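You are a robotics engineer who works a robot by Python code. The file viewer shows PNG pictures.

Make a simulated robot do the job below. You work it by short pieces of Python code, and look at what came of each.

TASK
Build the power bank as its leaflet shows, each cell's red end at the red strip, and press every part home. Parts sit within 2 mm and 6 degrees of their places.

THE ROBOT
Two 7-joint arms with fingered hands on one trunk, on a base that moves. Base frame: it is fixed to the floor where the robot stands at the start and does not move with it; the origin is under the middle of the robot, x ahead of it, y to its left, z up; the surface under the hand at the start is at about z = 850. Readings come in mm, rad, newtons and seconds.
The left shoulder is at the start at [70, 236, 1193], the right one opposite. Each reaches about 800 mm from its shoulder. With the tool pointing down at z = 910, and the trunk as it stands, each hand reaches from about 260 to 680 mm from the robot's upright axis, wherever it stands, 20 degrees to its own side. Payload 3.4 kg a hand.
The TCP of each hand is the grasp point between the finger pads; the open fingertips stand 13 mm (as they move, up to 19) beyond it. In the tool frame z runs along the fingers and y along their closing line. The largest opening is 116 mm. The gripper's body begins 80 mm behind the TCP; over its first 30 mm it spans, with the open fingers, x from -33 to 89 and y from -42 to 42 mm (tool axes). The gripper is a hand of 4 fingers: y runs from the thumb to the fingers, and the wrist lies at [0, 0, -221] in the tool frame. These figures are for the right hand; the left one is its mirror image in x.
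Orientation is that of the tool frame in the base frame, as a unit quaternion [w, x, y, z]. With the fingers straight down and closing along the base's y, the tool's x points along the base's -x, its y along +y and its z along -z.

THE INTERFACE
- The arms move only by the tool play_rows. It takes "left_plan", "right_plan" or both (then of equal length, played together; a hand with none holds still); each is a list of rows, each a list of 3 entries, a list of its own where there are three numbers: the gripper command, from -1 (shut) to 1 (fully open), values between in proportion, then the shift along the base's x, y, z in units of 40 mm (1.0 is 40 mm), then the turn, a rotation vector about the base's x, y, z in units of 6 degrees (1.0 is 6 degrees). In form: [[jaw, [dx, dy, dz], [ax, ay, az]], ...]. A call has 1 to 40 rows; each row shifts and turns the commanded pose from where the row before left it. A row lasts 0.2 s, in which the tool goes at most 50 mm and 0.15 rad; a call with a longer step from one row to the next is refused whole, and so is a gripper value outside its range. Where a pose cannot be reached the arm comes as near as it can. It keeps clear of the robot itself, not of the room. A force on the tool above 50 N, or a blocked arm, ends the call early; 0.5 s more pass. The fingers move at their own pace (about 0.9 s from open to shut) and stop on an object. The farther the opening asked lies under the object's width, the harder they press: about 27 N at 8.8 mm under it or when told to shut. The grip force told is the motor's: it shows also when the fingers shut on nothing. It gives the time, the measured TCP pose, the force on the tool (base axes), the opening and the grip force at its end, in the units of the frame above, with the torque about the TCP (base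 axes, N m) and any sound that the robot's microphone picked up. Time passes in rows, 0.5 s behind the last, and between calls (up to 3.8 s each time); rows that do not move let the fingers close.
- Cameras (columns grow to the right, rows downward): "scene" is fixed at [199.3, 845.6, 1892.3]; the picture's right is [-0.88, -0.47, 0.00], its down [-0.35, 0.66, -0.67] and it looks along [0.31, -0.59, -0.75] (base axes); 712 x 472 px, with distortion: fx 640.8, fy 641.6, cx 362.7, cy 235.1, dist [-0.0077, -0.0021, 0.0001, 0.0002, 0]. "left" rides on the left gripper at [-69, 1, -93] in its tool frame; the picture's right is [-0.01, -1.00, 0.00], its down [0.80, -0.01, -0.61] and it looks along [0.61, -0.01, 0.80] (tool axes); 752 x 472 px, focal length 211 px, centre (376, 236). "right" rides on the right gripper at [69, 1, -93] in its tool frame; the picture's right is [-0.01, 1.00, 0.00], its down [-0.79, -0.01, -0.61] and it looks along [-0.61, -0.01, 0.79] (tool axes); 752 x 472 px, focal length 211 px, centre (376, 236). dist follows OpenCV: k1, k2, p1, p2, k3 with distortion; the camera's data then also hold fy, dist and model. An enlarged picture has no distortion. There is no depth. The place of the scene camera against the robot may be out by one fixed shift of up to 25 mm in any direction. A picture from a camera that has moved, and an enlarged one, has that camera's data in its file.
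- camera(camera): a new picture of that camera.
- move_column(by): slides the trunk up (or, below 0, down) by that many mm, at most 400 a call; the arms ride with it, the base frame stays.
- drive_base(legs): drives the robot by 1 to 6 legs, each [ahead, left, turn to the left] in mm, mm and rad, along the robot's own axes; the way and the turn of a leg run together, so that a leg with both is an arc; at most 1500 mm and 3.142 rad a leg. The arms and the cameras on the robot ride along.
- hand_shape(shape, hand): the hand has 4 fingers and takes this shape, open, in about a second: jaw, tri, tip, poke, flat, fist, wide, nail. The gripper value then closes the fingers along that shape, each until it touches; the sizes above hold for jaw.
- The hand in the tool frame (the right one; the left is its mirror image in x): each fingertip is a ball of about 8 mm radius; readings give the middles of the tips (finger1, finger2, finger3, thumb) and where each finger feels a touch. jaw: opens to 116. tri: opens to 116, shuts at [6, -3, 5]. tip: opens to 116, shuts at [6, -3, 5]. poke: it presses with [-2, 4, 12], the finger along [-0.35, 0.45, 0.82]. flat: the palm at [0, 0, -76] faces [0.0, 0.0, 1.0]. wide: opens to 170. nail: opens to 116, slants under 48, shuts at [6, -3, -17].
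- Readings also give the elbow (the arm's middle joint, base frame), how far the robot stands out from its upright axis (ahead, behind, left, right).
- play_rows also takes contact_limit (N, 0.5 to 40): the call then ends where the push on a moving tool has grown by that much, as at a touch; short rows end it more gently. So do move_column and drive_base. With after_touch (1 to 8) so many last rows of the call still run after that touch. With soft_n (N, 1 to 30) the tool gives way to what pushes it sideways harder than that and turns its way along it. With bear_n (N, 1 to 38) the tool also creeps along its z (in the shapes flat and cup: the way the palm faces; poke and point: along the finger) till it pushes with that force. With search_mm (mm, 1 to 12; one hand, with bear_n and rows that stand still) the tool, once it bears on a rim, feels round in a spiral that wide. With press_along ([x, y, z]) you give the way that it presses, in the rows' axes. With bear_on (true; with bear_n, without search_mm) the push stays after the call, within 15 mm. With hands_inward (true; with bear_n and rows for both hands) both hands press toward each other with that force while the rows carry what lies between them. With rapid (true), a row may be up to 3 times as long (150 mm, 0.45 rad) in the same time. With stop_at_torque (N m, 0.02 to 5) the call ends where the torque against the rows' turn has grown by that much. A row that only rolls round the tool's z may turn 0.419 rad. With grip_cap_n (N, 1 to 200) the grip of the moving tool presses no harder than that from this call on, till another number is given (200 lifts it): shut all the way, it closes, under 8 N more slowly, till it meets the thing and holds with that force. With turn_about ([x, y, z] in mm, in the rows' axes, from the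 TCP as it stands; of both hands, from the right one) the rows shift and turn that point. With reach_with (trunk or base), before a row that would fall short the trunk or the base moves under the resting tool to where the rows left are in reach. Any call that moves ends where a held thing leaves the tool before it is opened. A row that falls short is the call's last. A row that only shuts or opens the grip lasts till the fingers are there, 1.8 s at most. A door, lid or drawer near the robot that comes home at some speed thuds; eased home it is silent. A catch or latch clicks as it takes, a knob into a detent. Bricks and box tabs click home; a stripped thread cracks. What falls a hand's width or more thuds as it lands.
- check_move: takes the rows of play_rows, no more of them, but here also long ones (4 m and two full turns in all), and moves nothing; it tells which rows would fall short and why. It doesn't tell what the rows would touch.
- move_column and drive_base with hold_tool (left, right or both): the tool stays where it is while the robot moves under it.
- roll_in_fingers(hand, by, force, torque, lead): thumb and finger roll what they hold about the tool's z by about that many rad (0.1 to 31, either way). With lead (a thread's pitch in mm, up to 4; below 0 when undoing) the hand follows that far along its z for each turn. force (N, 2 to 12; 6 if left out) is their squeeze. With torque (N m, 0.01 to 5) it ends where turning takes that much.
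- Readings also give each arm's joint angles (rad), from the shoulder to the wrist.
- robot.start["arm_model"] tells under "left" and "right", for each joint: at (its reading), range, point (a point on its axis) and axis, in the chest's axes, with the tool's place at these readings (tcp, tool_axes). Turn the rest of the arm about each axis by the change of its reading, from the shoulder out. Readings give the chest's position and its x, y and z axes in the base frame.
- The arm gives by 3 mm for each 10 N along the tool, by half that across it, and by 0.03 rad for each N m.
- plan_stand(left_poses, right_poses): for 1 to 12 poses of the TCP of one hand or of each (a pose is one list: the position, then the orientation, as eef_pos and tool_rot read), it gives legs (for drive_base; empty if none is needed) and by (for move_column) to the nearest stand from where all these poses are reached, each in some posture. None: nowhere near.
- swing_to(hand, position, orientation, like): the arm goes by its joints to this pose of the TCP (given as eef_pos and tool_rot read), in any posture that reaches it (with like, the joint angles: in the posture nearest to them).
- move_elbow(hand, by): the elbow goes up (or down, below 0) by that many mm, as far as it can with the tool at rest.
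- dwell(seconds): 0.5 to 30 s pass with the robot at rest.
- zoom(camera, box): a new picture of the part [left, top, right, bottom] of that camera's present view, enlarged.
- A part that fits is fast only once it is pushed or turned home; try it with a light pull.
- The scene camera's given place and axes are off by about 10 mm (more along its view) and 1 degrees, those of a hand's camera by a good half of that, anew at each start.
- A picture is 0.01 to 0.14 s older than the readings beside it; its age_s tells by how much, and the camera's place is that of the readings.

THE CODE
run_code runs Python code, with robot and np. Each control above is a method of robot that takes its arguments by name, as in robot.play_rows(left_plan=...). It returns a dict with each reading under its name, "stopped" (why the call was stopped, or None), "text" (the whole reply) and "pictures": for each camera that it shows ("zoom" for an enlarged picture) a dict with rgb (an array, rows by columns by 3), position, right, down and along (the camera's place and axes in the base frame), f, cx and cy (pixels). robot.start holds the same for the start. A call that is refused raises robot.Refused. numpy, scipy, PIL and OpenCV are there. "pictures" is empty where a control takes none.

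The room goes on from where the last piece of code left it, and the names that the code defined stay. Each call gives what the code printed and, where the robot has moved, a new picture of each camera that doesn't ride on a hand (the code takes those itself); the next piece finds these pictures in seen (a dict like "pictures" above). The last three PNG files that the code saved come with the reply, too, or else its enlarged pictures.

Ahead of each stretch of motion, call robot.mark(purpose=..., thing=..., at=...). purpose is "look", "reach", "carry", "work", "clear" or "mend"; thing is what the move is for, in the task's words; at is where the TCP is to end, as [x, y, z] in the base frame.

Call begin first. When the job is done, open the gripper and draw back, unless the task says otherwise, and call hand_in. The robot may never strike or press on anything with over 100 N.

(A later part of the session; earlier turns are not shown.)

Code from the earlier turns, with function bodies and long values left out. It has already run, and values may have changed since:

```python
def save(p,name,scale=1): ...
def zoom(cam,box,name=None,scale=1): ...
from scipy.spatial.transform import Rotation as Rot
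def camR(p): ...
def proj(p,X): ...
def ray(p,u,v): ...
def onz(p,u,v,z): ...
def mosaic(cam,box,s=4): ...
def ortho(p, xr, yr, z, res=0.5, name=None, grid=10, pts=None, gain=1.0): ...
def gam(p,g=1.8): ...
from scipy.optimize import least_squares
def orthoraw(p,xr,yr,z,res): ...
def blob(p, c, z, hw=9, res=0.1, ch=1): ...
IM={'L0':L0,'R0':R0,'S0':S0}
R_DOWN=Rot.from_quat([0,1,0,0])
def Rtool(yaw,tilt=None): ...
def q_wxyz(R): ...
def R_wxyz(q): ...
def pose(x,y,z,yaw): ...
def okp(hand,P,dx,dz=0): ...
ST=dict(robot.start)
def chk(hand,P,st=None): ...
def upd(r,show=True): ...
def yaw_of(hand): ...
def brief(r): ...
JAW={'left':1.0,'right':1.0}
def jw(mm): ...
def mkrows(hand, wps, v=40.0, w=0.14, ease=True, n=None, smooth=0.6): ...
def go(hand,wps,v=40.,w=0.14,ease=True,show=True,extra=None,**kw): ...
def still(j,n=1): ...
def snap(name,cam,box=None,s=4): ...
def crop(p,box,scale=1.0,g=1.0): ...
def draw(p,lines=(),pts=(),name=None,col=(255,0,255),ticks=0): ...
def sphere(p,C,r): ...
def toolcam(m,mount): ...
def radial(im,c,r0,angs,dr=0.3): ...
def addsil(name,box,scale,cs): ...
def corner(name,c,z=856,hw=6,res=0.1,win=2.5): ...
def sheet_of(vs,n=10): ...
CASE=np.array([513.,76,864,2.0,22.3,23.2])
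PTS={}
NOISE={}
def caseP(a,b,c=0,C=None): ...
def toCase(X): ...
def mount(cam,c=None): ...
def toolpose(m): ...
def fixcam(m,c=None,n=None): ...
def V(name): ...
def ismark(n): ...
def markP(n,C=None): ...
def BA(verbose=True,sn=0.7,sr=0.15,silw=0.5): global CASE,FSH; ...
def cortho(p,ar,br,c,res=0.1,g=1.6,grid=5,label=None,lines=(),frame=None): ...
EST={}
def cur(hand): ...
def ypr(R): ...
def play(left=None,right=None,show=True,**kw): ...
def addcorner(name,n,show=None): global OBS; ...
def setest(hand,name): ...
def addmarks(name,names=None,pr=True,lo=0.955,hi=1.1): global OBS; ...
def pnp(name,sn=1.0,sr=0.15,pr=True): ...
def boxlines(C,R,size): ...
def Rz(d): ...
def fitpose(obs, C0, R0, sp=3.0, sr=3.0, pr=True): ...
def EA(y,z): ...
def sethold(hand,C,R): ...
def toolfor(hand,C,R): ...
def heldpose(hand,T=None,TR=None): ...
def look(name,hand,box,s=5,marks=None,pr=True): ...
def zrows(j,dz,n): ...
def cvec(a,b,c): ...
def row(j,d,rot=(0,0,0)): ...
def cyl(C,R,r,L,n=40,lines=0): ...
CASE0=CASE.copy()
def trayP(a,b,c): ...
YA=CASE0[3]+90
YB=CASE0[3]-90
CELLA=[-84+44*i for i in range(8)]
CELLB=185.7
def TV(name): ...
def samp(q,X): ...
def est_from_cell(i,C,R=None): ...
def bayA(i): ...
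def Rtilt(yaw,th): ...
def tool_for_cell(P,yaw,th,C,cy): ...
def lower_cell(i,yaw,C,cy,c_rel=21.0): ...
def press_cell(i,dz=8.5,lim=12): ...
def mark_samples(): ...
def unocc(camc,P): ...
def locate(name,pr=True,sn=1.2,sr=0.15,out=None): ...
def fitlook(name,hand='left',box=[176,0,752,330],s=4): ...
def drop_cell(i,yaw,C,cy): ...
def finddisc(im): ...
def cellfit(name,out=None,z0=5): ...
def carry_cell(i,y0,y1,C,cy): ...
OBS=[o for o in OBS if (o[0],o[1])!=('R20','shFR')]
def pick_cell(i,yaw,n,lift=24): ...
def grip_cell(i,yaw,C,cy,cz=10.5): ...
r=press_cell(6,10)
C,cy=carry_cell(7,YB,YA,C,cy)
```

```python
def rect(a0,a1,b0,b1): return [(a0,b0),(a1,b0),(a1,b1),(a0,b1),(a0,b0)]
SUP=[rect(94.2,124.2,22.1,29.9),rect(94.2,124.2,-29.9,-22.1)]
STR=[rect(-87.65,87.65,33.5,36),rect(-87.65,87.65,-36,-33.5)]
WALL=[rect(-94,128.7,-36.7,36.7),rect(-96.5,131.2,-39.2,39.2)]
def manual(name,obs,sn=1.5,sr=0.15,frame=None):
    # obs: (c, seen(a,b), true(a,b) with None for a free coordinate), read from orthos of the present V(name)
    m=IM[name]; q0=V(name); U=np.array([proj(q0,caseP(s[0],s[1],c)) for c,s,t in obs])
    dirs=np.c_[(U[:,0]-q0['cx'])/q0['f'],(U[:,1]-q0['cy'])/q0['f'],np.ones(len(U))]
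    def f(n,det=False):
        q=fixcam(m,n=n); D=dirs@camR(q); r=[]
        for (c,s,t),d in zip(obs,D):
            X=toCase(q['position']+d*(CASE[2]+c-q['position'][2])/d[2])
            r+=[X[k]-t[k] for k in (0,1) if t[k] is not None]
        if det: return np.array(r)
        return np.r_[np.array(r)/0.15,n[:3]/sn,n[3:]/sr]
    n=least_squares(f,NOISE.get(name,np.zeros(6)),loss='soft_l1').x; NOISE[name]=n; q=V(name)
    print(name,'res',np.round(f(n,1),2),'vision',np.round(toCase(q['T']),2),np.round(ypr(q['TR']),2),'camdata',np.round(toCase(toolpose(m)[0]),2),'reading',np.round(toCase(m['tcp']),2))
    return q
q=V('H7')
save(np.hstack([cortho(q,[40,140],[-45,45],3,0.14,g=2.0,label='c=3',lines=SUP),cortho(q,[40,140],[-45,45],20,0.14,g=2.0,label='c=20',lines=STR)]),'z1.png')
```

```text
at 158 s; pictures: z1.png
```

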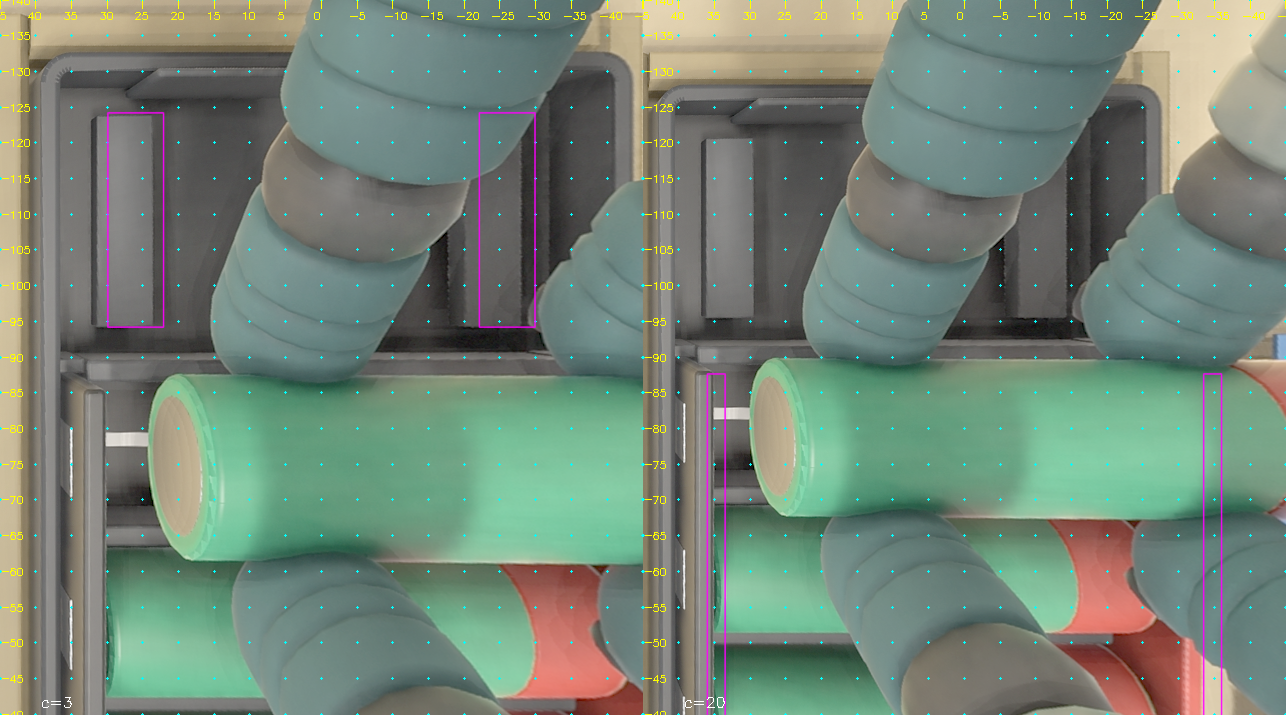

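```python
q=manual('H7',[(3,(94.2,23.7),(94.2,22.1)),(3,(123.7,31.3),(124.2,29.9)),(3,(94.2,-27.9),(94.2,-29.9)),(3,(100,-20.1),(None,-22.1)),(20,(60,35.05),(None,33.5)),(20,(45,-33.4),(None,-36))])
setest('left','H7'); print('cell in case',np.round(toCase(q['T']+q['TR'].apply(C)),2))
assert drop_cell(7,YA,C,cy)
r=press_cell(7,10); FILLED=8
```

```text
H7 res [ 0.03  0.06 -0.11 -0.02  0.06 -0.14 -0.04  0.04  0.08] vision [83.56 -1.06 38.62] [91.05  0.26 15.32] camdata [8.337e+01 3.000e-02 3.722e+01] reading [82.05  0.87 38.73]
cell in case [82.39 -1.58 35.33]
t=160.0 stopped=None
  left pos [593.5, 84.9, 885.9] ypr [91.49  0.13 14.96] F [0.4, 0.5, 0.6] M [-0.02, 0.02, 0.0] open 15.3 grip 7.9 elbow [480.4, 337.7, 1100.9]
  * left_touch : [[-19.2, 9.0, 4.1], [19.2, 9.3, 4.0], [18.9, -9.6, 4.3], [-19.0, -9.8, 4.5]]
  * left joints allow a turn about the tool's z of : [4.014, -1.92]
  est left [593.8  82.7 885.8] case [81.8  0.5 24.3] reading in case [81.5  2.7 24.4]
t=161.1 stopped=None
  left pos [593.7, 84.8, 886.2] ypr [9.148e+01 5.000e-02 1.487e+01] F [0.5, -0.6, 0.3] M [0.02, 0.0, 0.01] open 21.3 grip 0.1 elbow [479.3, 341.7, 1101.9]
  * left_mean force : [0.15, 0.05, 0.03]
  * left_touch : [[-14.0, 20.1, 13.8], None, None, None]
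  * right_mean force : [-0.07, -0.04, -0.06]
  * left joints allow a turn about the tool's z of : [4.014, -1.92]
  est left [593.8  82.7 885.8] case [81.8  0.5 24.3] reading in case [81.7  2.6 24.7]
t=162.9 stopped=None
  left pos [594.3, 84.3, 887.7] ypr [9.148e+01 5.000e-02 1.487e+01] F [-1.4, 0.3, 10.7] M [0.05, 0.06, 0.04] open 0.9 grip 5.4 elbow [478.0, 340.8, 1102.3]
  * left_touch : [[-19.2, 5.7, 10.8], [19.2, 4.8, 10.8], [19.2, -4.6, 11.9], [-18.4, -6.4, 10.4]]
  * left joints allow a turn about the tool's z of : [4.014, -1.92]
  * heard : snap
  est left [594.3  84.3 887.7] case [82.3  2.1 26.2] reading in case [82.3  2.1 26.2]
at 163 s; pictures: scene, l.png
```

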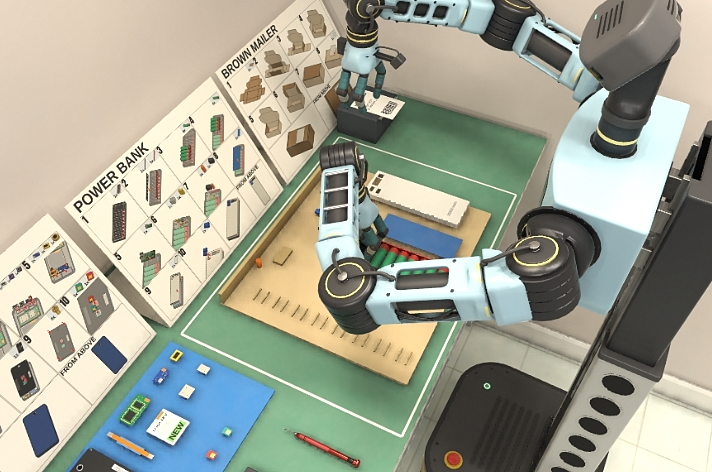

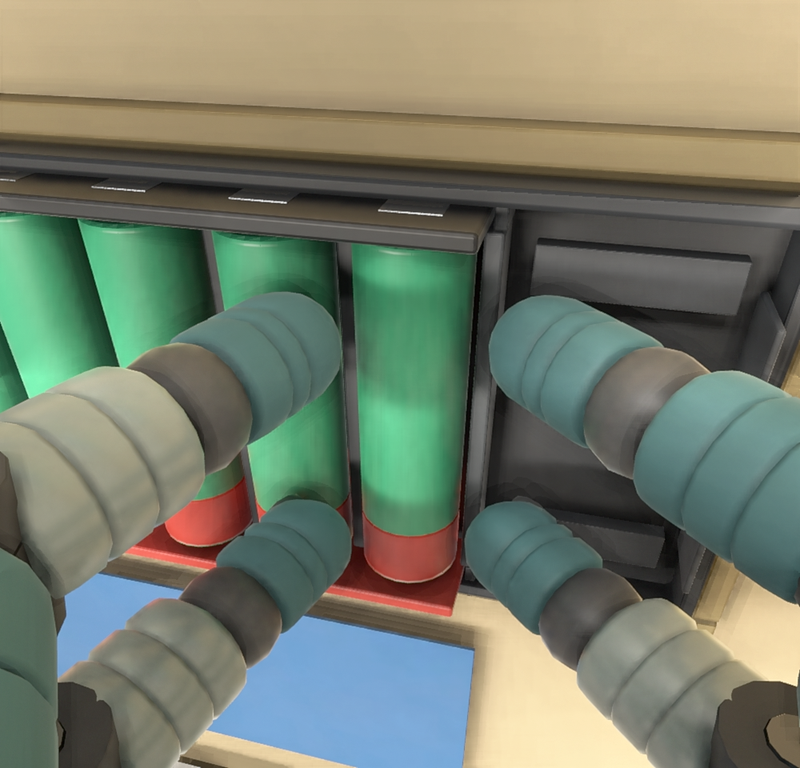

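```python
EST['left']=(caseP(bayA(7)+4.5,0,21.5),EST['left'][1])
pnp('R20',sn=1.2); NOISE['R20z']=NOISE['R20']
vs=[addcorner('R20z',n) for n in ('shFL','shFR','trFR')]; save(sheet_of(vs,3),'z2.png',2)
OBS.append(('R20z','trFL',*proj(V('R20z'),onz(V('R20'),*[o for o in OBS if o[:2]==('R20','trFL')][0][2:],PTS['trFL'][2]))))
pnp('R20z',sn=1.2)
snap('S3','scene',[290,150,400,245],6)
def tp(a,b,c): return caseP(a,b,c,CASE0)
save(np.vstack([np.hstack([cortho(V(k),[200,285],[-215,-125],-1.4,0.135,g=1.5,label=k+' c=-1.4') for k in ks]) for ks in (('R20z','R0'),('S0','S1'))]),'z1.png')
```

```text
R20 n 3 rms 0.188 vision [ 197.96 -206.66  223.55] [-0.38 -0.1  -0.18] camdata [ 199.93 -207.6   223.19] reading [ 199.01 -208.07  223.23]
shFL [0.26 0.2 ]
shFR [ 0.45 -1.82]
trFR [-0.33 -0.71]
R20z n 4 rms 0.565 vision [ 196.88 -204.61  224.73] [-0.48 -0.28 -0.44] camdata [ 199.93 -207.6   223.19] reading [ 199.01 -208.07  223.23]
at 163 s; pictures: z2.png, z1.png
```

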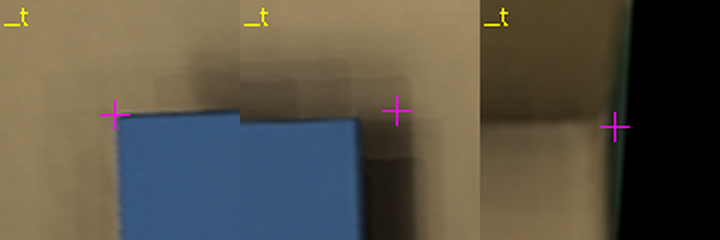

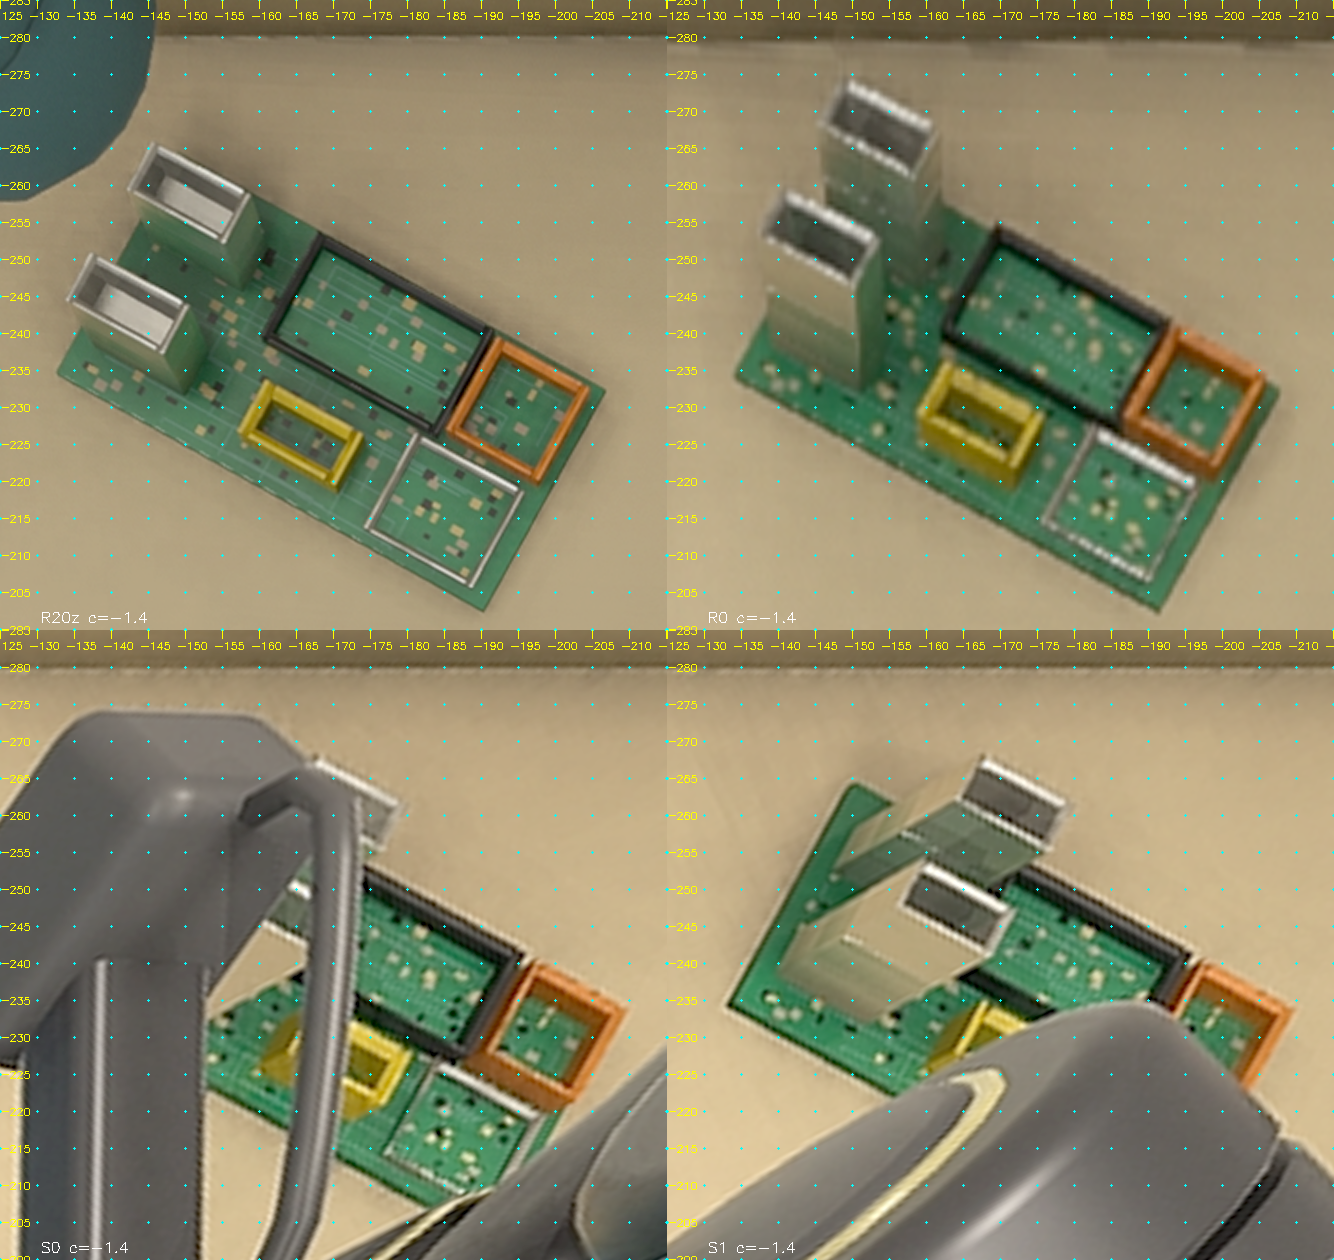

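```python
OBS=[o for o in OBS if o[0]!='R20z']; NOISE['R20z']=NOISE['R20']
def mkframe(C,yaw):
    C=np.array(C,float); t=np.radians(yaw)
    def fr(a,b,c=0):
        a,b,c=np.broadcast_arrays(np.asarray(a,float),np.asarray(b,float),np.asarray(c,float))
        return np.stack([C[0]+a*np.cos(t)-b*np.sin(t),C[1]+a*np.sin(t)+b*np.cos(t),C[2]+c],-1)
    return fr
BC=tp(233.1,-170.7,-1.4); BY=CASE0[3]-29.1; BF=mkframe(BC,BY)
save(np.vstack([cortho(V(k),[-22,22],[-40,40],c,0.075,g=1.4,label=k+' c=%g'%c,frame=BF) for k,c in (('R20z',0),('R20z',20.5))]),'z1.png')
save(np.vstack([np.hstack([cortho(V(k),[-22,22],[-40,40],c,0.125,g=1.4,label=k+' c=%g'%c,frame=BF) for k in ('R0','S0')]) for c in (2,4,6)]),'z2.png')
save(np.hstack([cortho(V(k),[-22,22],[0,40],20.5,0.1,g=1.4,label=k,frame=BF) for k in ('R0','S1','R20z')]),'z3.png')
for k in ('R20z','R0','S0'):
    d=V(k)['position']-BC; print(k,np.round(Rz(-BY).apply(d)/d[2],3))
```

```text
R20z [-0.227 -0.233  1.   ]
R0 [-0.666 -0.374  1.   ]
S0 [-0.886  0.559  1.   ]
at 163 s; pictures: z1.png, z2.png, z3.png
```

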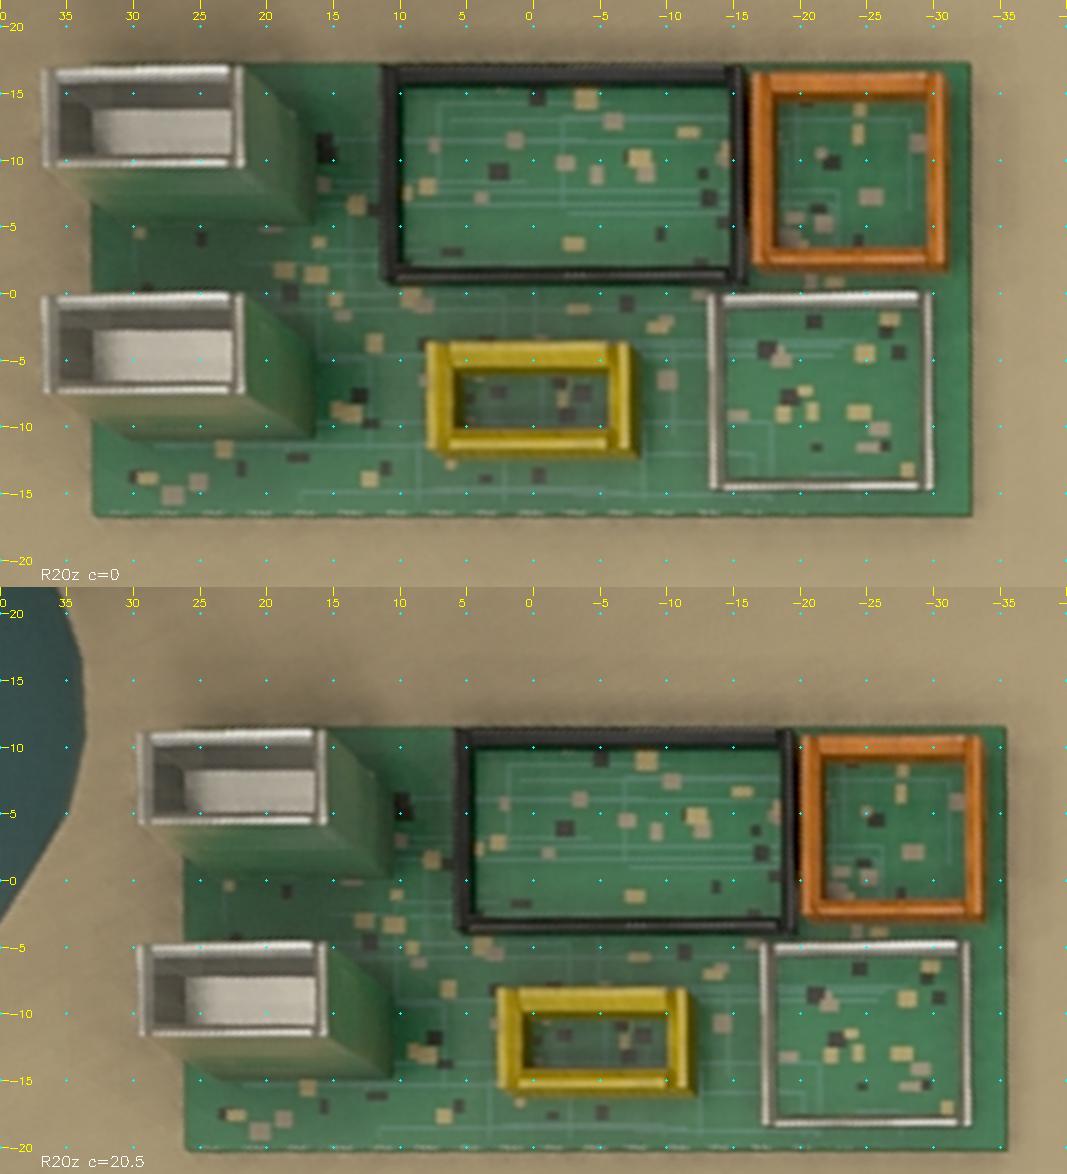

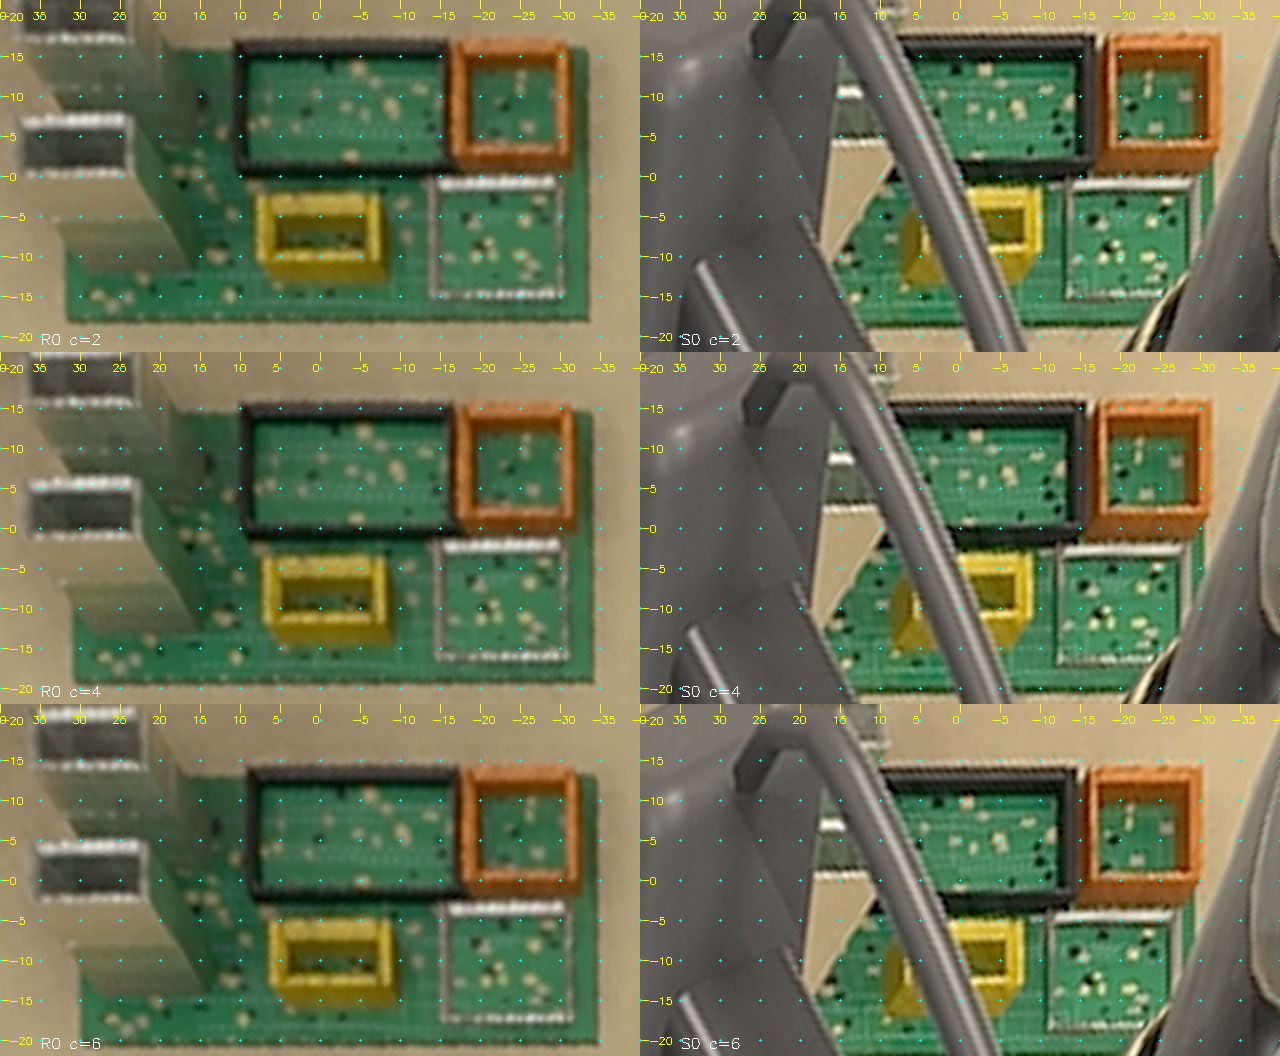

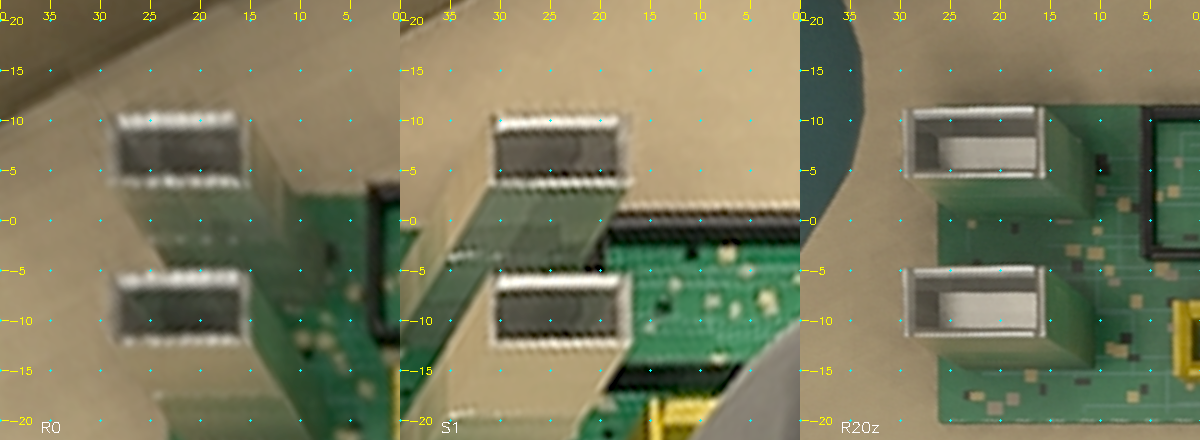

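```python
BC=BF(0.25,0.1,0); BF=mkframe(BC,BY)
ACTIVE=['left','right']
TW=BF(-8,23,18.7)
robot.mark(purpose='reach',thing='circuit board',at=TW.tolist())
r=upd(robot.hand_shape(shape='tip',hand='right')); JAW['right']=1.0
print(ST['right_fingertips'])
q=V('R20'); EST['right']=(q['T'].copy(),q['TR'])
p0=cur('left')[0]
Lr=mkrows('left',[(p0+[0,0,28],None,None),([520,235,940],103,jw(30))],v=30)
Rr=mkrows('right',[(TW+Rz(BY).apply([6,3,0])+[0,0,48],BY,jw(28))],v=28)
print(robot.check_move(right_plan=Rr)['text'])
```

```text
t=163.8 stopped=None
  left pos [594.4, 84.3, 887.6] ypr [91.49  0.13 14.96] F [-1.7, 0.4, 10.3] M [0.04, 0.05, 0.03] open 1.0 grip 5.0 elbow [478.0, 340.8, 1102.3]
  right pos [718.3, -121.9, 1083.5] ypr [-0.34  0.23  0.11] F [0.0, 0.1, 1.2] M [-0.02, -0.02, 0.0] open 114.2 grip 0.1 elbow [491.5, -311.4, 1224.5]
  * left_touch : [[-18.7, 5.6, 11.3], [18.0, 5.4, 10.4], [19.1, -5.0, 10.2], [-17.5, -5.9, 10.8]]
[[19.3, 64.8, 5.3], [-18.1, 65.5, 4.8], [-18.2, -65.3, 5.3], [18.4, -64.2, 3.4]]
every row is in reach
right fingertips at the last pose, as now bent (base frame): [[775.0, 7.0, 921.0], [809.0, -10.0, 921.0], [750.0, -126.0, 921.0], [716.0, -109.0, 922.0]]
at 164 s; pictures: scene
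```

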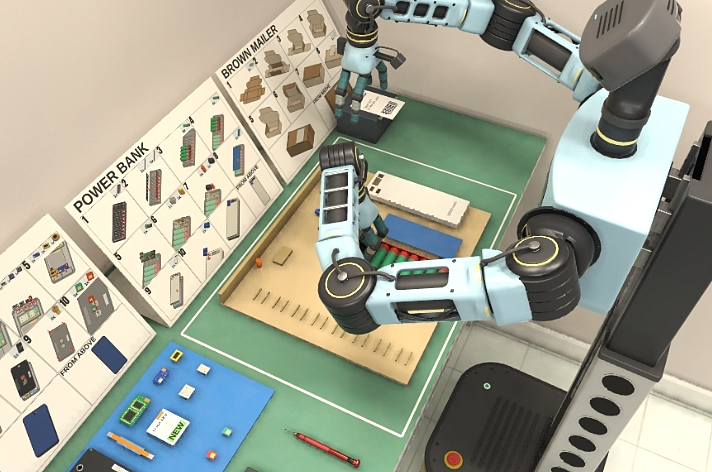

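```python
play(left=Lr,right=Rr+still(jw(28)))
print(ST['right_fingertips'])
m=snap('R21','right',[126,0,626,400],4); save(gam(m,1.2),'r.png',0.6)
m=snap('L21','left',[300,100,752,400],4); save(gam(m,1.2),'l.png',0.6)
m=snap('S4','scene',[270,90,420,245],5); save(gam(m,1.2),'z1.png',1.3)
```

```text
t=166.3 stopped=None
  left pos [520.8, 236.8, 939.6] ypr [ 1.0307e+02  9.0000e-02 -7.0000e-02] F [0.4, 0.2, 0.0] M [-0.03, 0.02, 0.02] open 28.9 grip 0.1 elbow [351.2, 494.6, 1149.2]
  right pos [761.1, -59.5, 925.5] ypr [-27.07   0.     0.  ] F [-0.3, -0.9, -0.3] M [0.02, 0.02, 0.0] open 28.3 grip 0.1 elbow [507.8, -232.1, 1161.6]
  * left joints allow a turn about the tool's z of : [4.189, -1.571]
  * right joints allow a turn about the tool's z of : [0.175, -5.585]
  est left [520. 235. 940.] case [ 13.1 155.2  78.5] reading in case [ 14.  156.9  78.1]
  est right [761.2 -59.3 926.8] case [ 244.3 -147.    65.3] reading in case [ 244.2 -147.3   64. ]
[[18.7, 20.0, 3.6], [-18.5, 19.8, 4.3], [-19.0, -19.9, 4.6], [19.3, -21.5, 4.6]]
at 166 s; pictures: scene, r.png, l.png, z1.png
```

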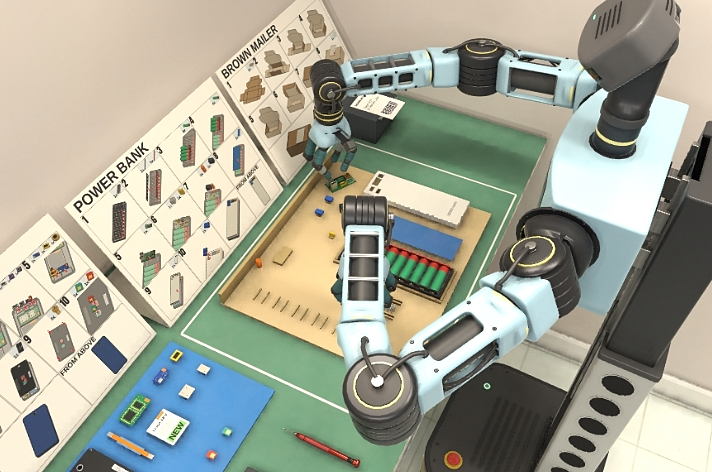

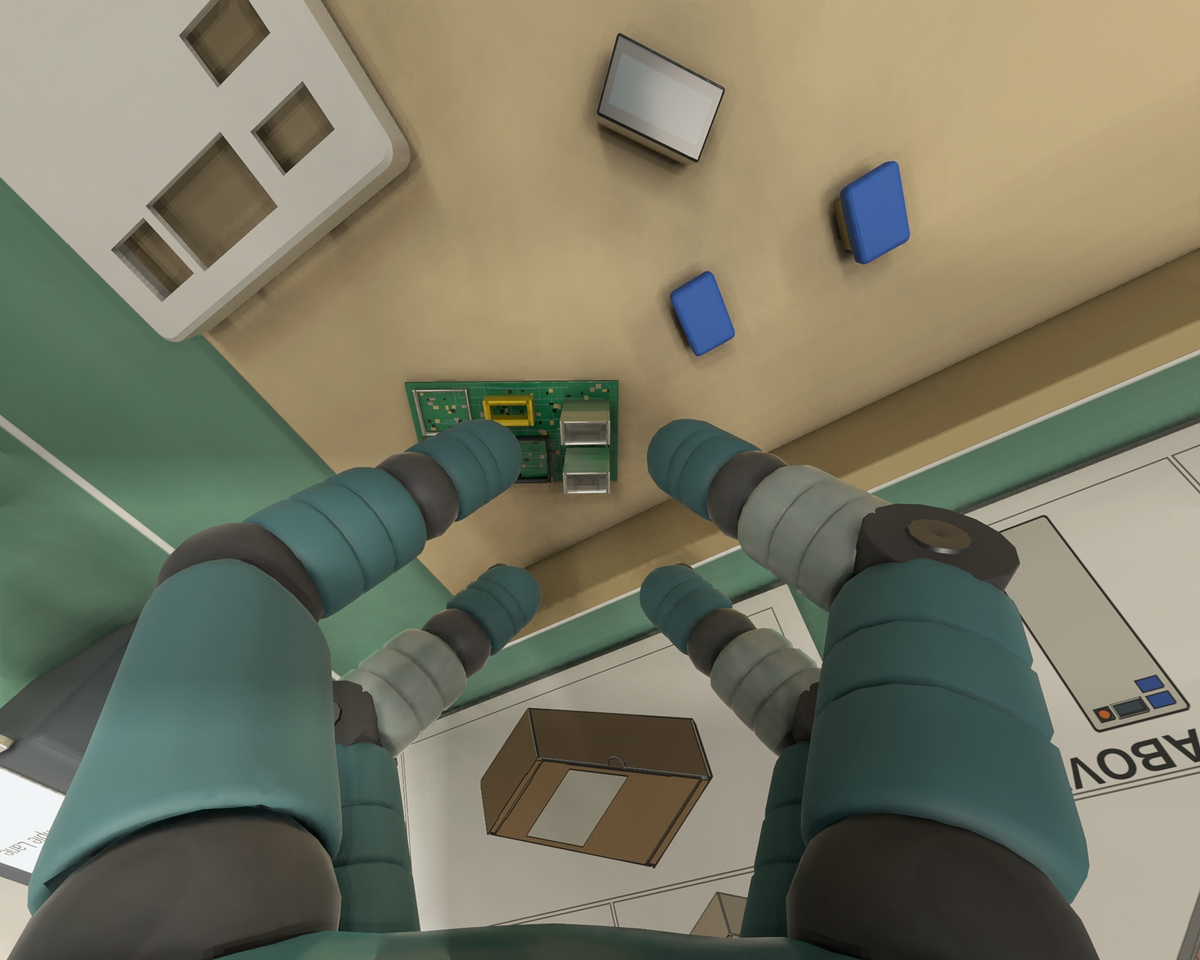

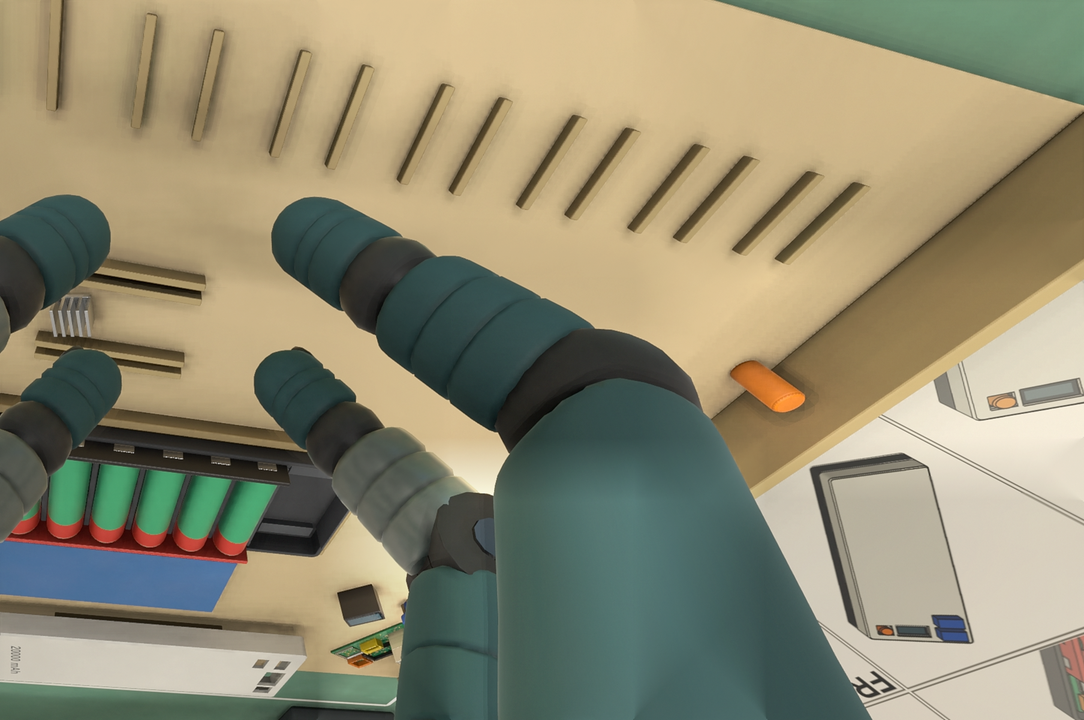

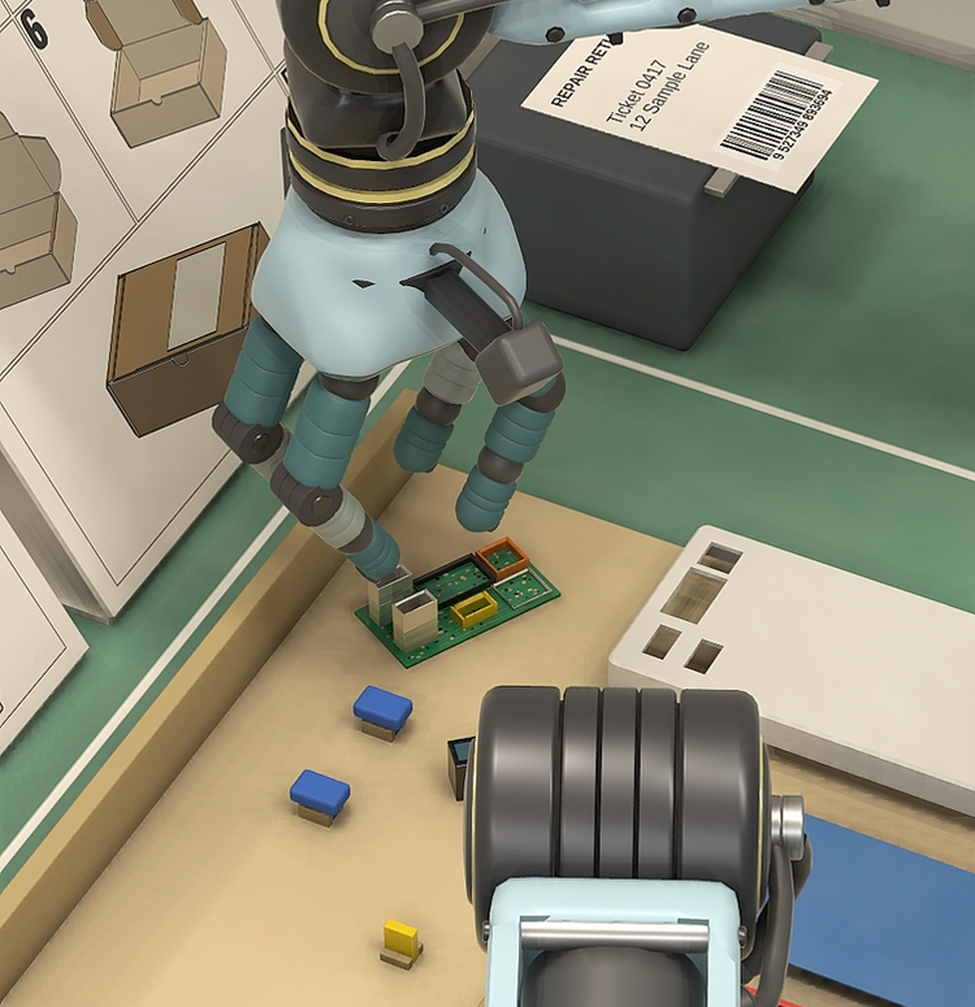

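```python
def Rlean(yaw,pitch,flip=False):
    # wrist leans back against the heading 'yaw' by pitch; flip turns the hand half a turn about its own z
    R=Rz(yaw)*Rot.from_euler('y',-pitch,degrees=True)*R_DOWN
    return R*Rz(180) if flip else R
def path_check(hand,wps):
    rows=mkrows(hand,wps,v=45,w=0.145,ease=False,smooth=0)
    return len(rows),robot.check_move(**{hand+'_plan':rows})['text'].split('\n')[0] if len(rows)<=40 else 'long'
def chkseq(hand,poses):
    p,R=cur(hand); rows=[]
    for P,Q in poses:
        rows.append(row(JAW[hand],np.array(P)-p,np.degrees((Q*R.inv()).as_rotvec()))); p,R=np.array(P),Q
    return robot.check_move(**{hand+'_plan':rows})['text'].split('\n')[0]
seatT=caseP(109.2-8,23,19.5); gp=BF(-8,23,15)
for flip in (False,True):
    act=np.array([-19 if flip else 19,0,4.4])
    R1_=Rlean(BY,37,flip); R2_=Rlean(CASE[3],37,flip)
    ps=[(gp-R1_.apply(act)+[0,0,30],R1_),(gp-R1_.apply(act),R1_),(seatT-R2_.apply(act)+[0,0,30],R2_),(seatT-R2_.apply(act),R2_)]
    if flip: ps=[(cur('right')[0],Rtool(60))]+ps
    print(flip,np.round(R1_.apply([0,0,1]),2),chkseq('right',ps))
```

```text
False [ 0.54 -0.27 -0.8 ] every row is in reach
True [ 0.54 -0.27 -0.8 ] every row is in reach
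at 166 s; pictures: scene
```

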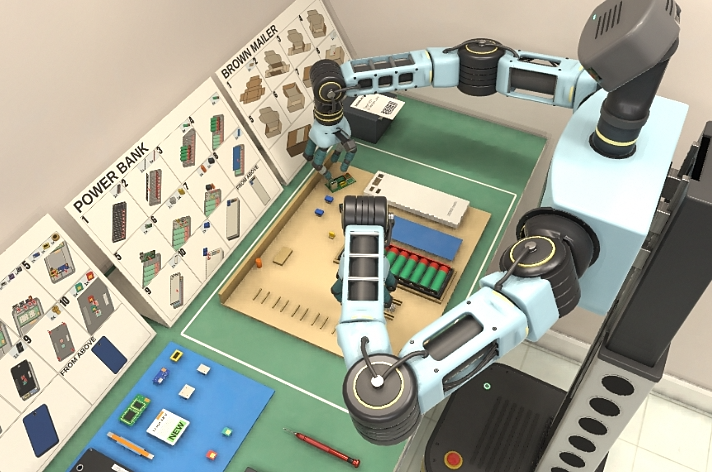

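```python
def rect3(a0,a1,b0,b1,c): return np.array([(a,b,c) for a,b in rect(a0,a1,b0,b1)],float)
def crect(a,b,la,lb,c): return rect3(a-la/2,a+la/2,b-lb/2,b+lb/2,c)
BM=[crect(0,0,34,66,0),crect(8,23,7,14.2,18.7),crect(-8,23,7,14.2,18.7),crect(-9,-0.8,8.2,15,4.5),crect(-7.7,-21.8,15,17,1.2),crect(8.3,-2.9,15.6,27,3),crect(8.3,-24.4,14.3,14.3,3.5)]
def model(M,C,R): return [C+R.apply(L) for L in M]
def around(q,X,rad,out=900,g=1.4):
    uv=proj(q,X); d=(np.array(X)-q['position'])@q['along']; h=rad*q['f']/d
    return crop(q,[uv[0]-h,uv[1]-h*0.75,uv[0]+h,uv[1]+h*0.75],out/(2*h),g)
snap('R21z','right',[280,130,405,230],6)
q=V('R21z'); print(np.round(toCase(q['T']),2),np.round(ypr(q['TR']),2))
QB=around(q,BF(0,0,8),42,1200); draw(QB,model(BM,BC,Rz(BY)),name='z1.png',ticks=50)
W=[tp(np.full(20,280.8),np.linspace(-230,100,20),c) for c in (-3,27)]
draw(crop(V('R21'),[600,300,2000,1200],0.8,1.3),W,name='z2.png')
```

```text
[ 244.86 -147.93   64.01] [-27.04   0.18   0.05]
at 166 s; pictures: z1.png, z2.png
```

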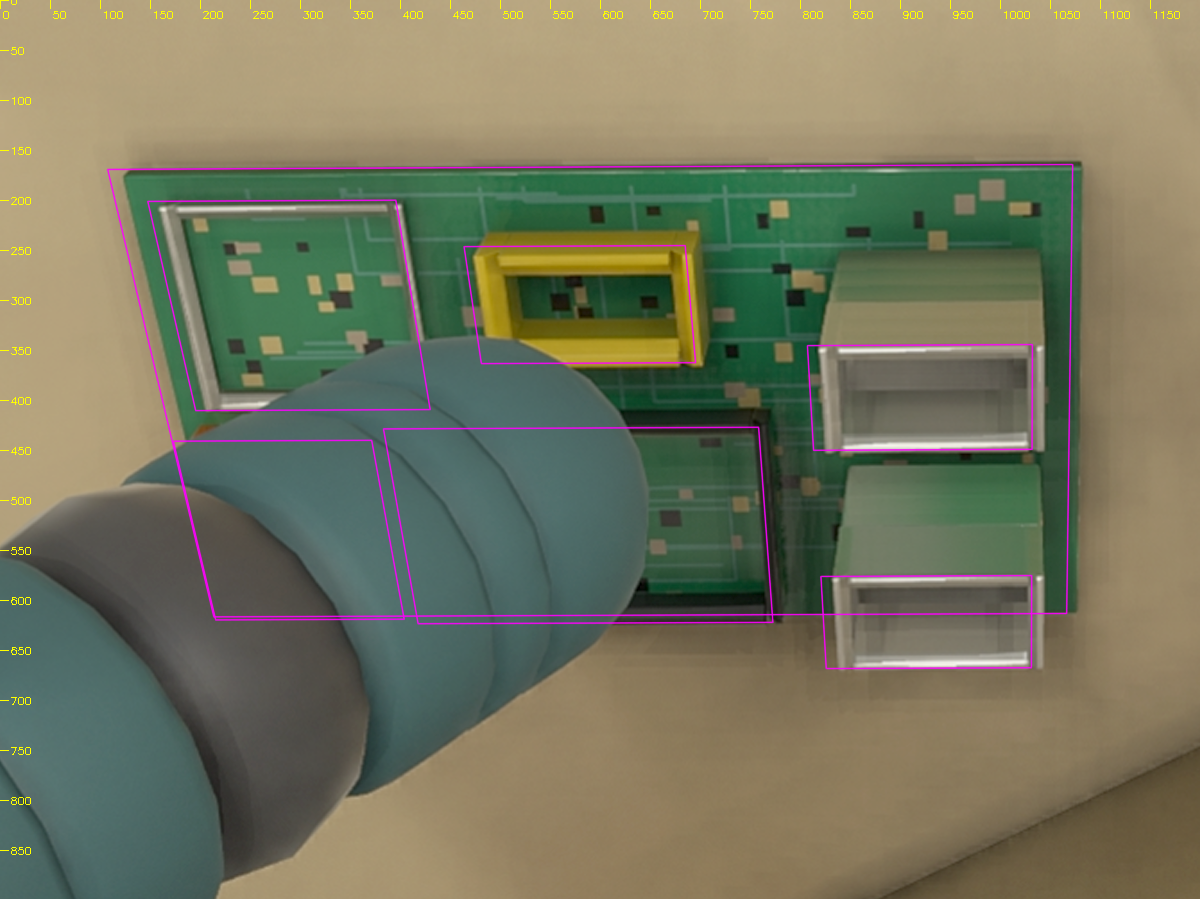

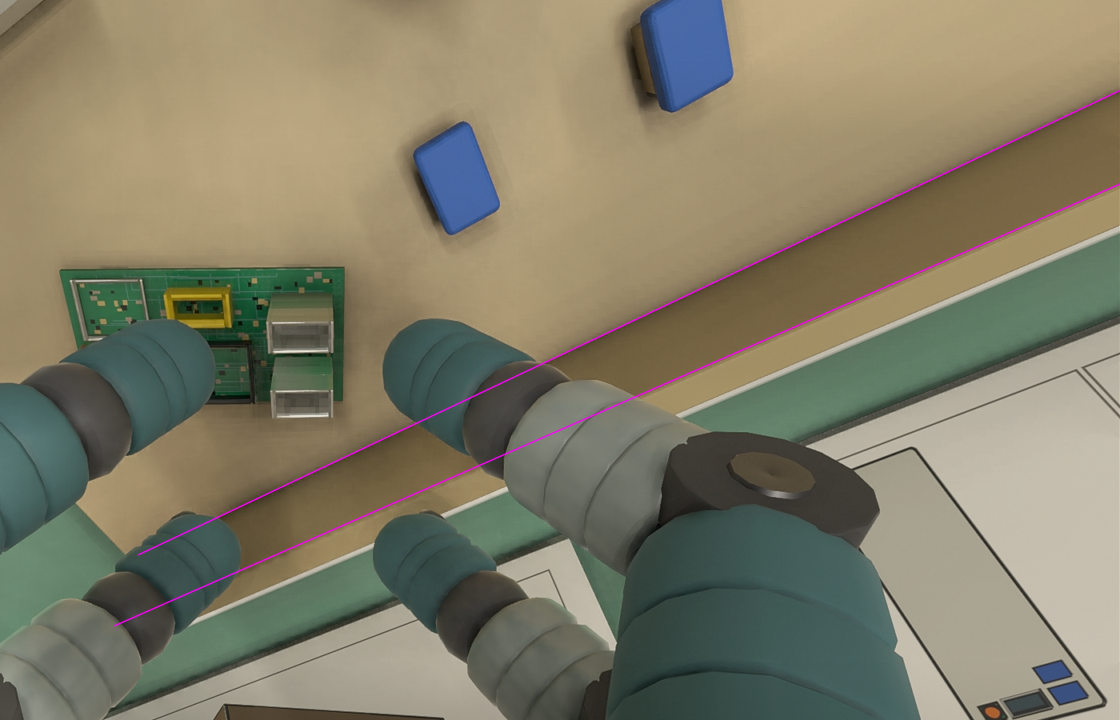

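```python
TT=lambda u,v: [u,v,18.7]
obs=[(QB,[-17,-33,0],(125,175)),(QB,[-17,33,0],(1082,167)),(QB,[17,33,0],(1078,612)),(QB,TT(-11.5,15.9),(819,346)),(QB,TT(-11.5,30.1),(1044,344)),(QB,TT(-4.5,30.1),(1044,451)),(QB,TT(-4.5,15.9),(825,453)),(QB,TT(11.5,30.1),(1043,667)),(QB,TT(11.5,15.9),(839,668))]
Cb,Rb=fitpose(obs,BC,Rz(BY),sp=1.5,sr=0.3)
def est_from_part(hand,q,Cfit,Rfit,Ctrue,Rtrue):
    D=Rtrue*Rfit.inv(); EST[hand]=(Ctrue+D.apply(q['T']-Cfit),D*q['TR'])
est_from_part('right',q,Cb,Rb,BC,Rz(BY)); print(np.round(toCase(EST['right'][0]),2),np.round(ypr(EST['right'][1]),2))
ACT=np.array([19,0,4.4]); RG=Rlean(BY,37)
ACTIVE=['right']
T=BF(-8,23,15.0)-RG.apply(ACT)
robot.mark(purpose='reach',thing='circuit board',at=T.tolist())
go('right',[(T+[0,0,26],RG,jw(21)),(T+[0,0,13],RG,None)],v=12,w=0.13,extra=still(jw(21)))
print(ST['right_fingertips'])
snap('R22','right',[226,60,526,330],5); q=V('R22'); print(np.round(toCase(q['T']),2))
QB=around(q,BF(0,0,8),45,1200); draw(QB,model(BM,BC,Rz(BY)),name='z1.png',ticks=50)
```

```text
pos(case) [ 234.18 -170.29   -2.24] ypr(case) [-2.887e+01  1.000e-02  6.000e-02] sd [0.13 0.11 0.34 0.21 0.21 0.13]
 res [ 0.05  0.02 -0.05  0.05  0.05 -0.06 -0.06 -0.08  0.03 -0.1   0.05  0.08
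 -0.07  0.11  0.01  0.01  0.01 -0.02]
[ 244.16 -148.35   64.83] [-2.726e+01  1.700e-01 -1.000e-02]
t=168.2 stopped=None
  right pos [766.9, -64.3, 903.7] ypr [-26.74 -36.95  -0.21] F [-0.9, 0.4, -0.2] M [0.06, 0.0, -0.04] open 20.6 grip 0.1 elbow [470.2, -256.0, 1062.5]
  * right joints allow a turn about the tool's z of : [0.0, -6.283]
  est right [765.6 -64.9 903. ] case [ 248.5 -152.8   41.5] reading in case [ 249.8 -152.2   42.2]
[[19.0, 19.2, 5.5], [-19.9, 18.6, 4.7], [-19.3, -18.4, 5.1], [18.9, -19.2, 4.9]]
[ 250.23 -151.91   43.22]
at 168 s; pictures: scene, z1.png
```

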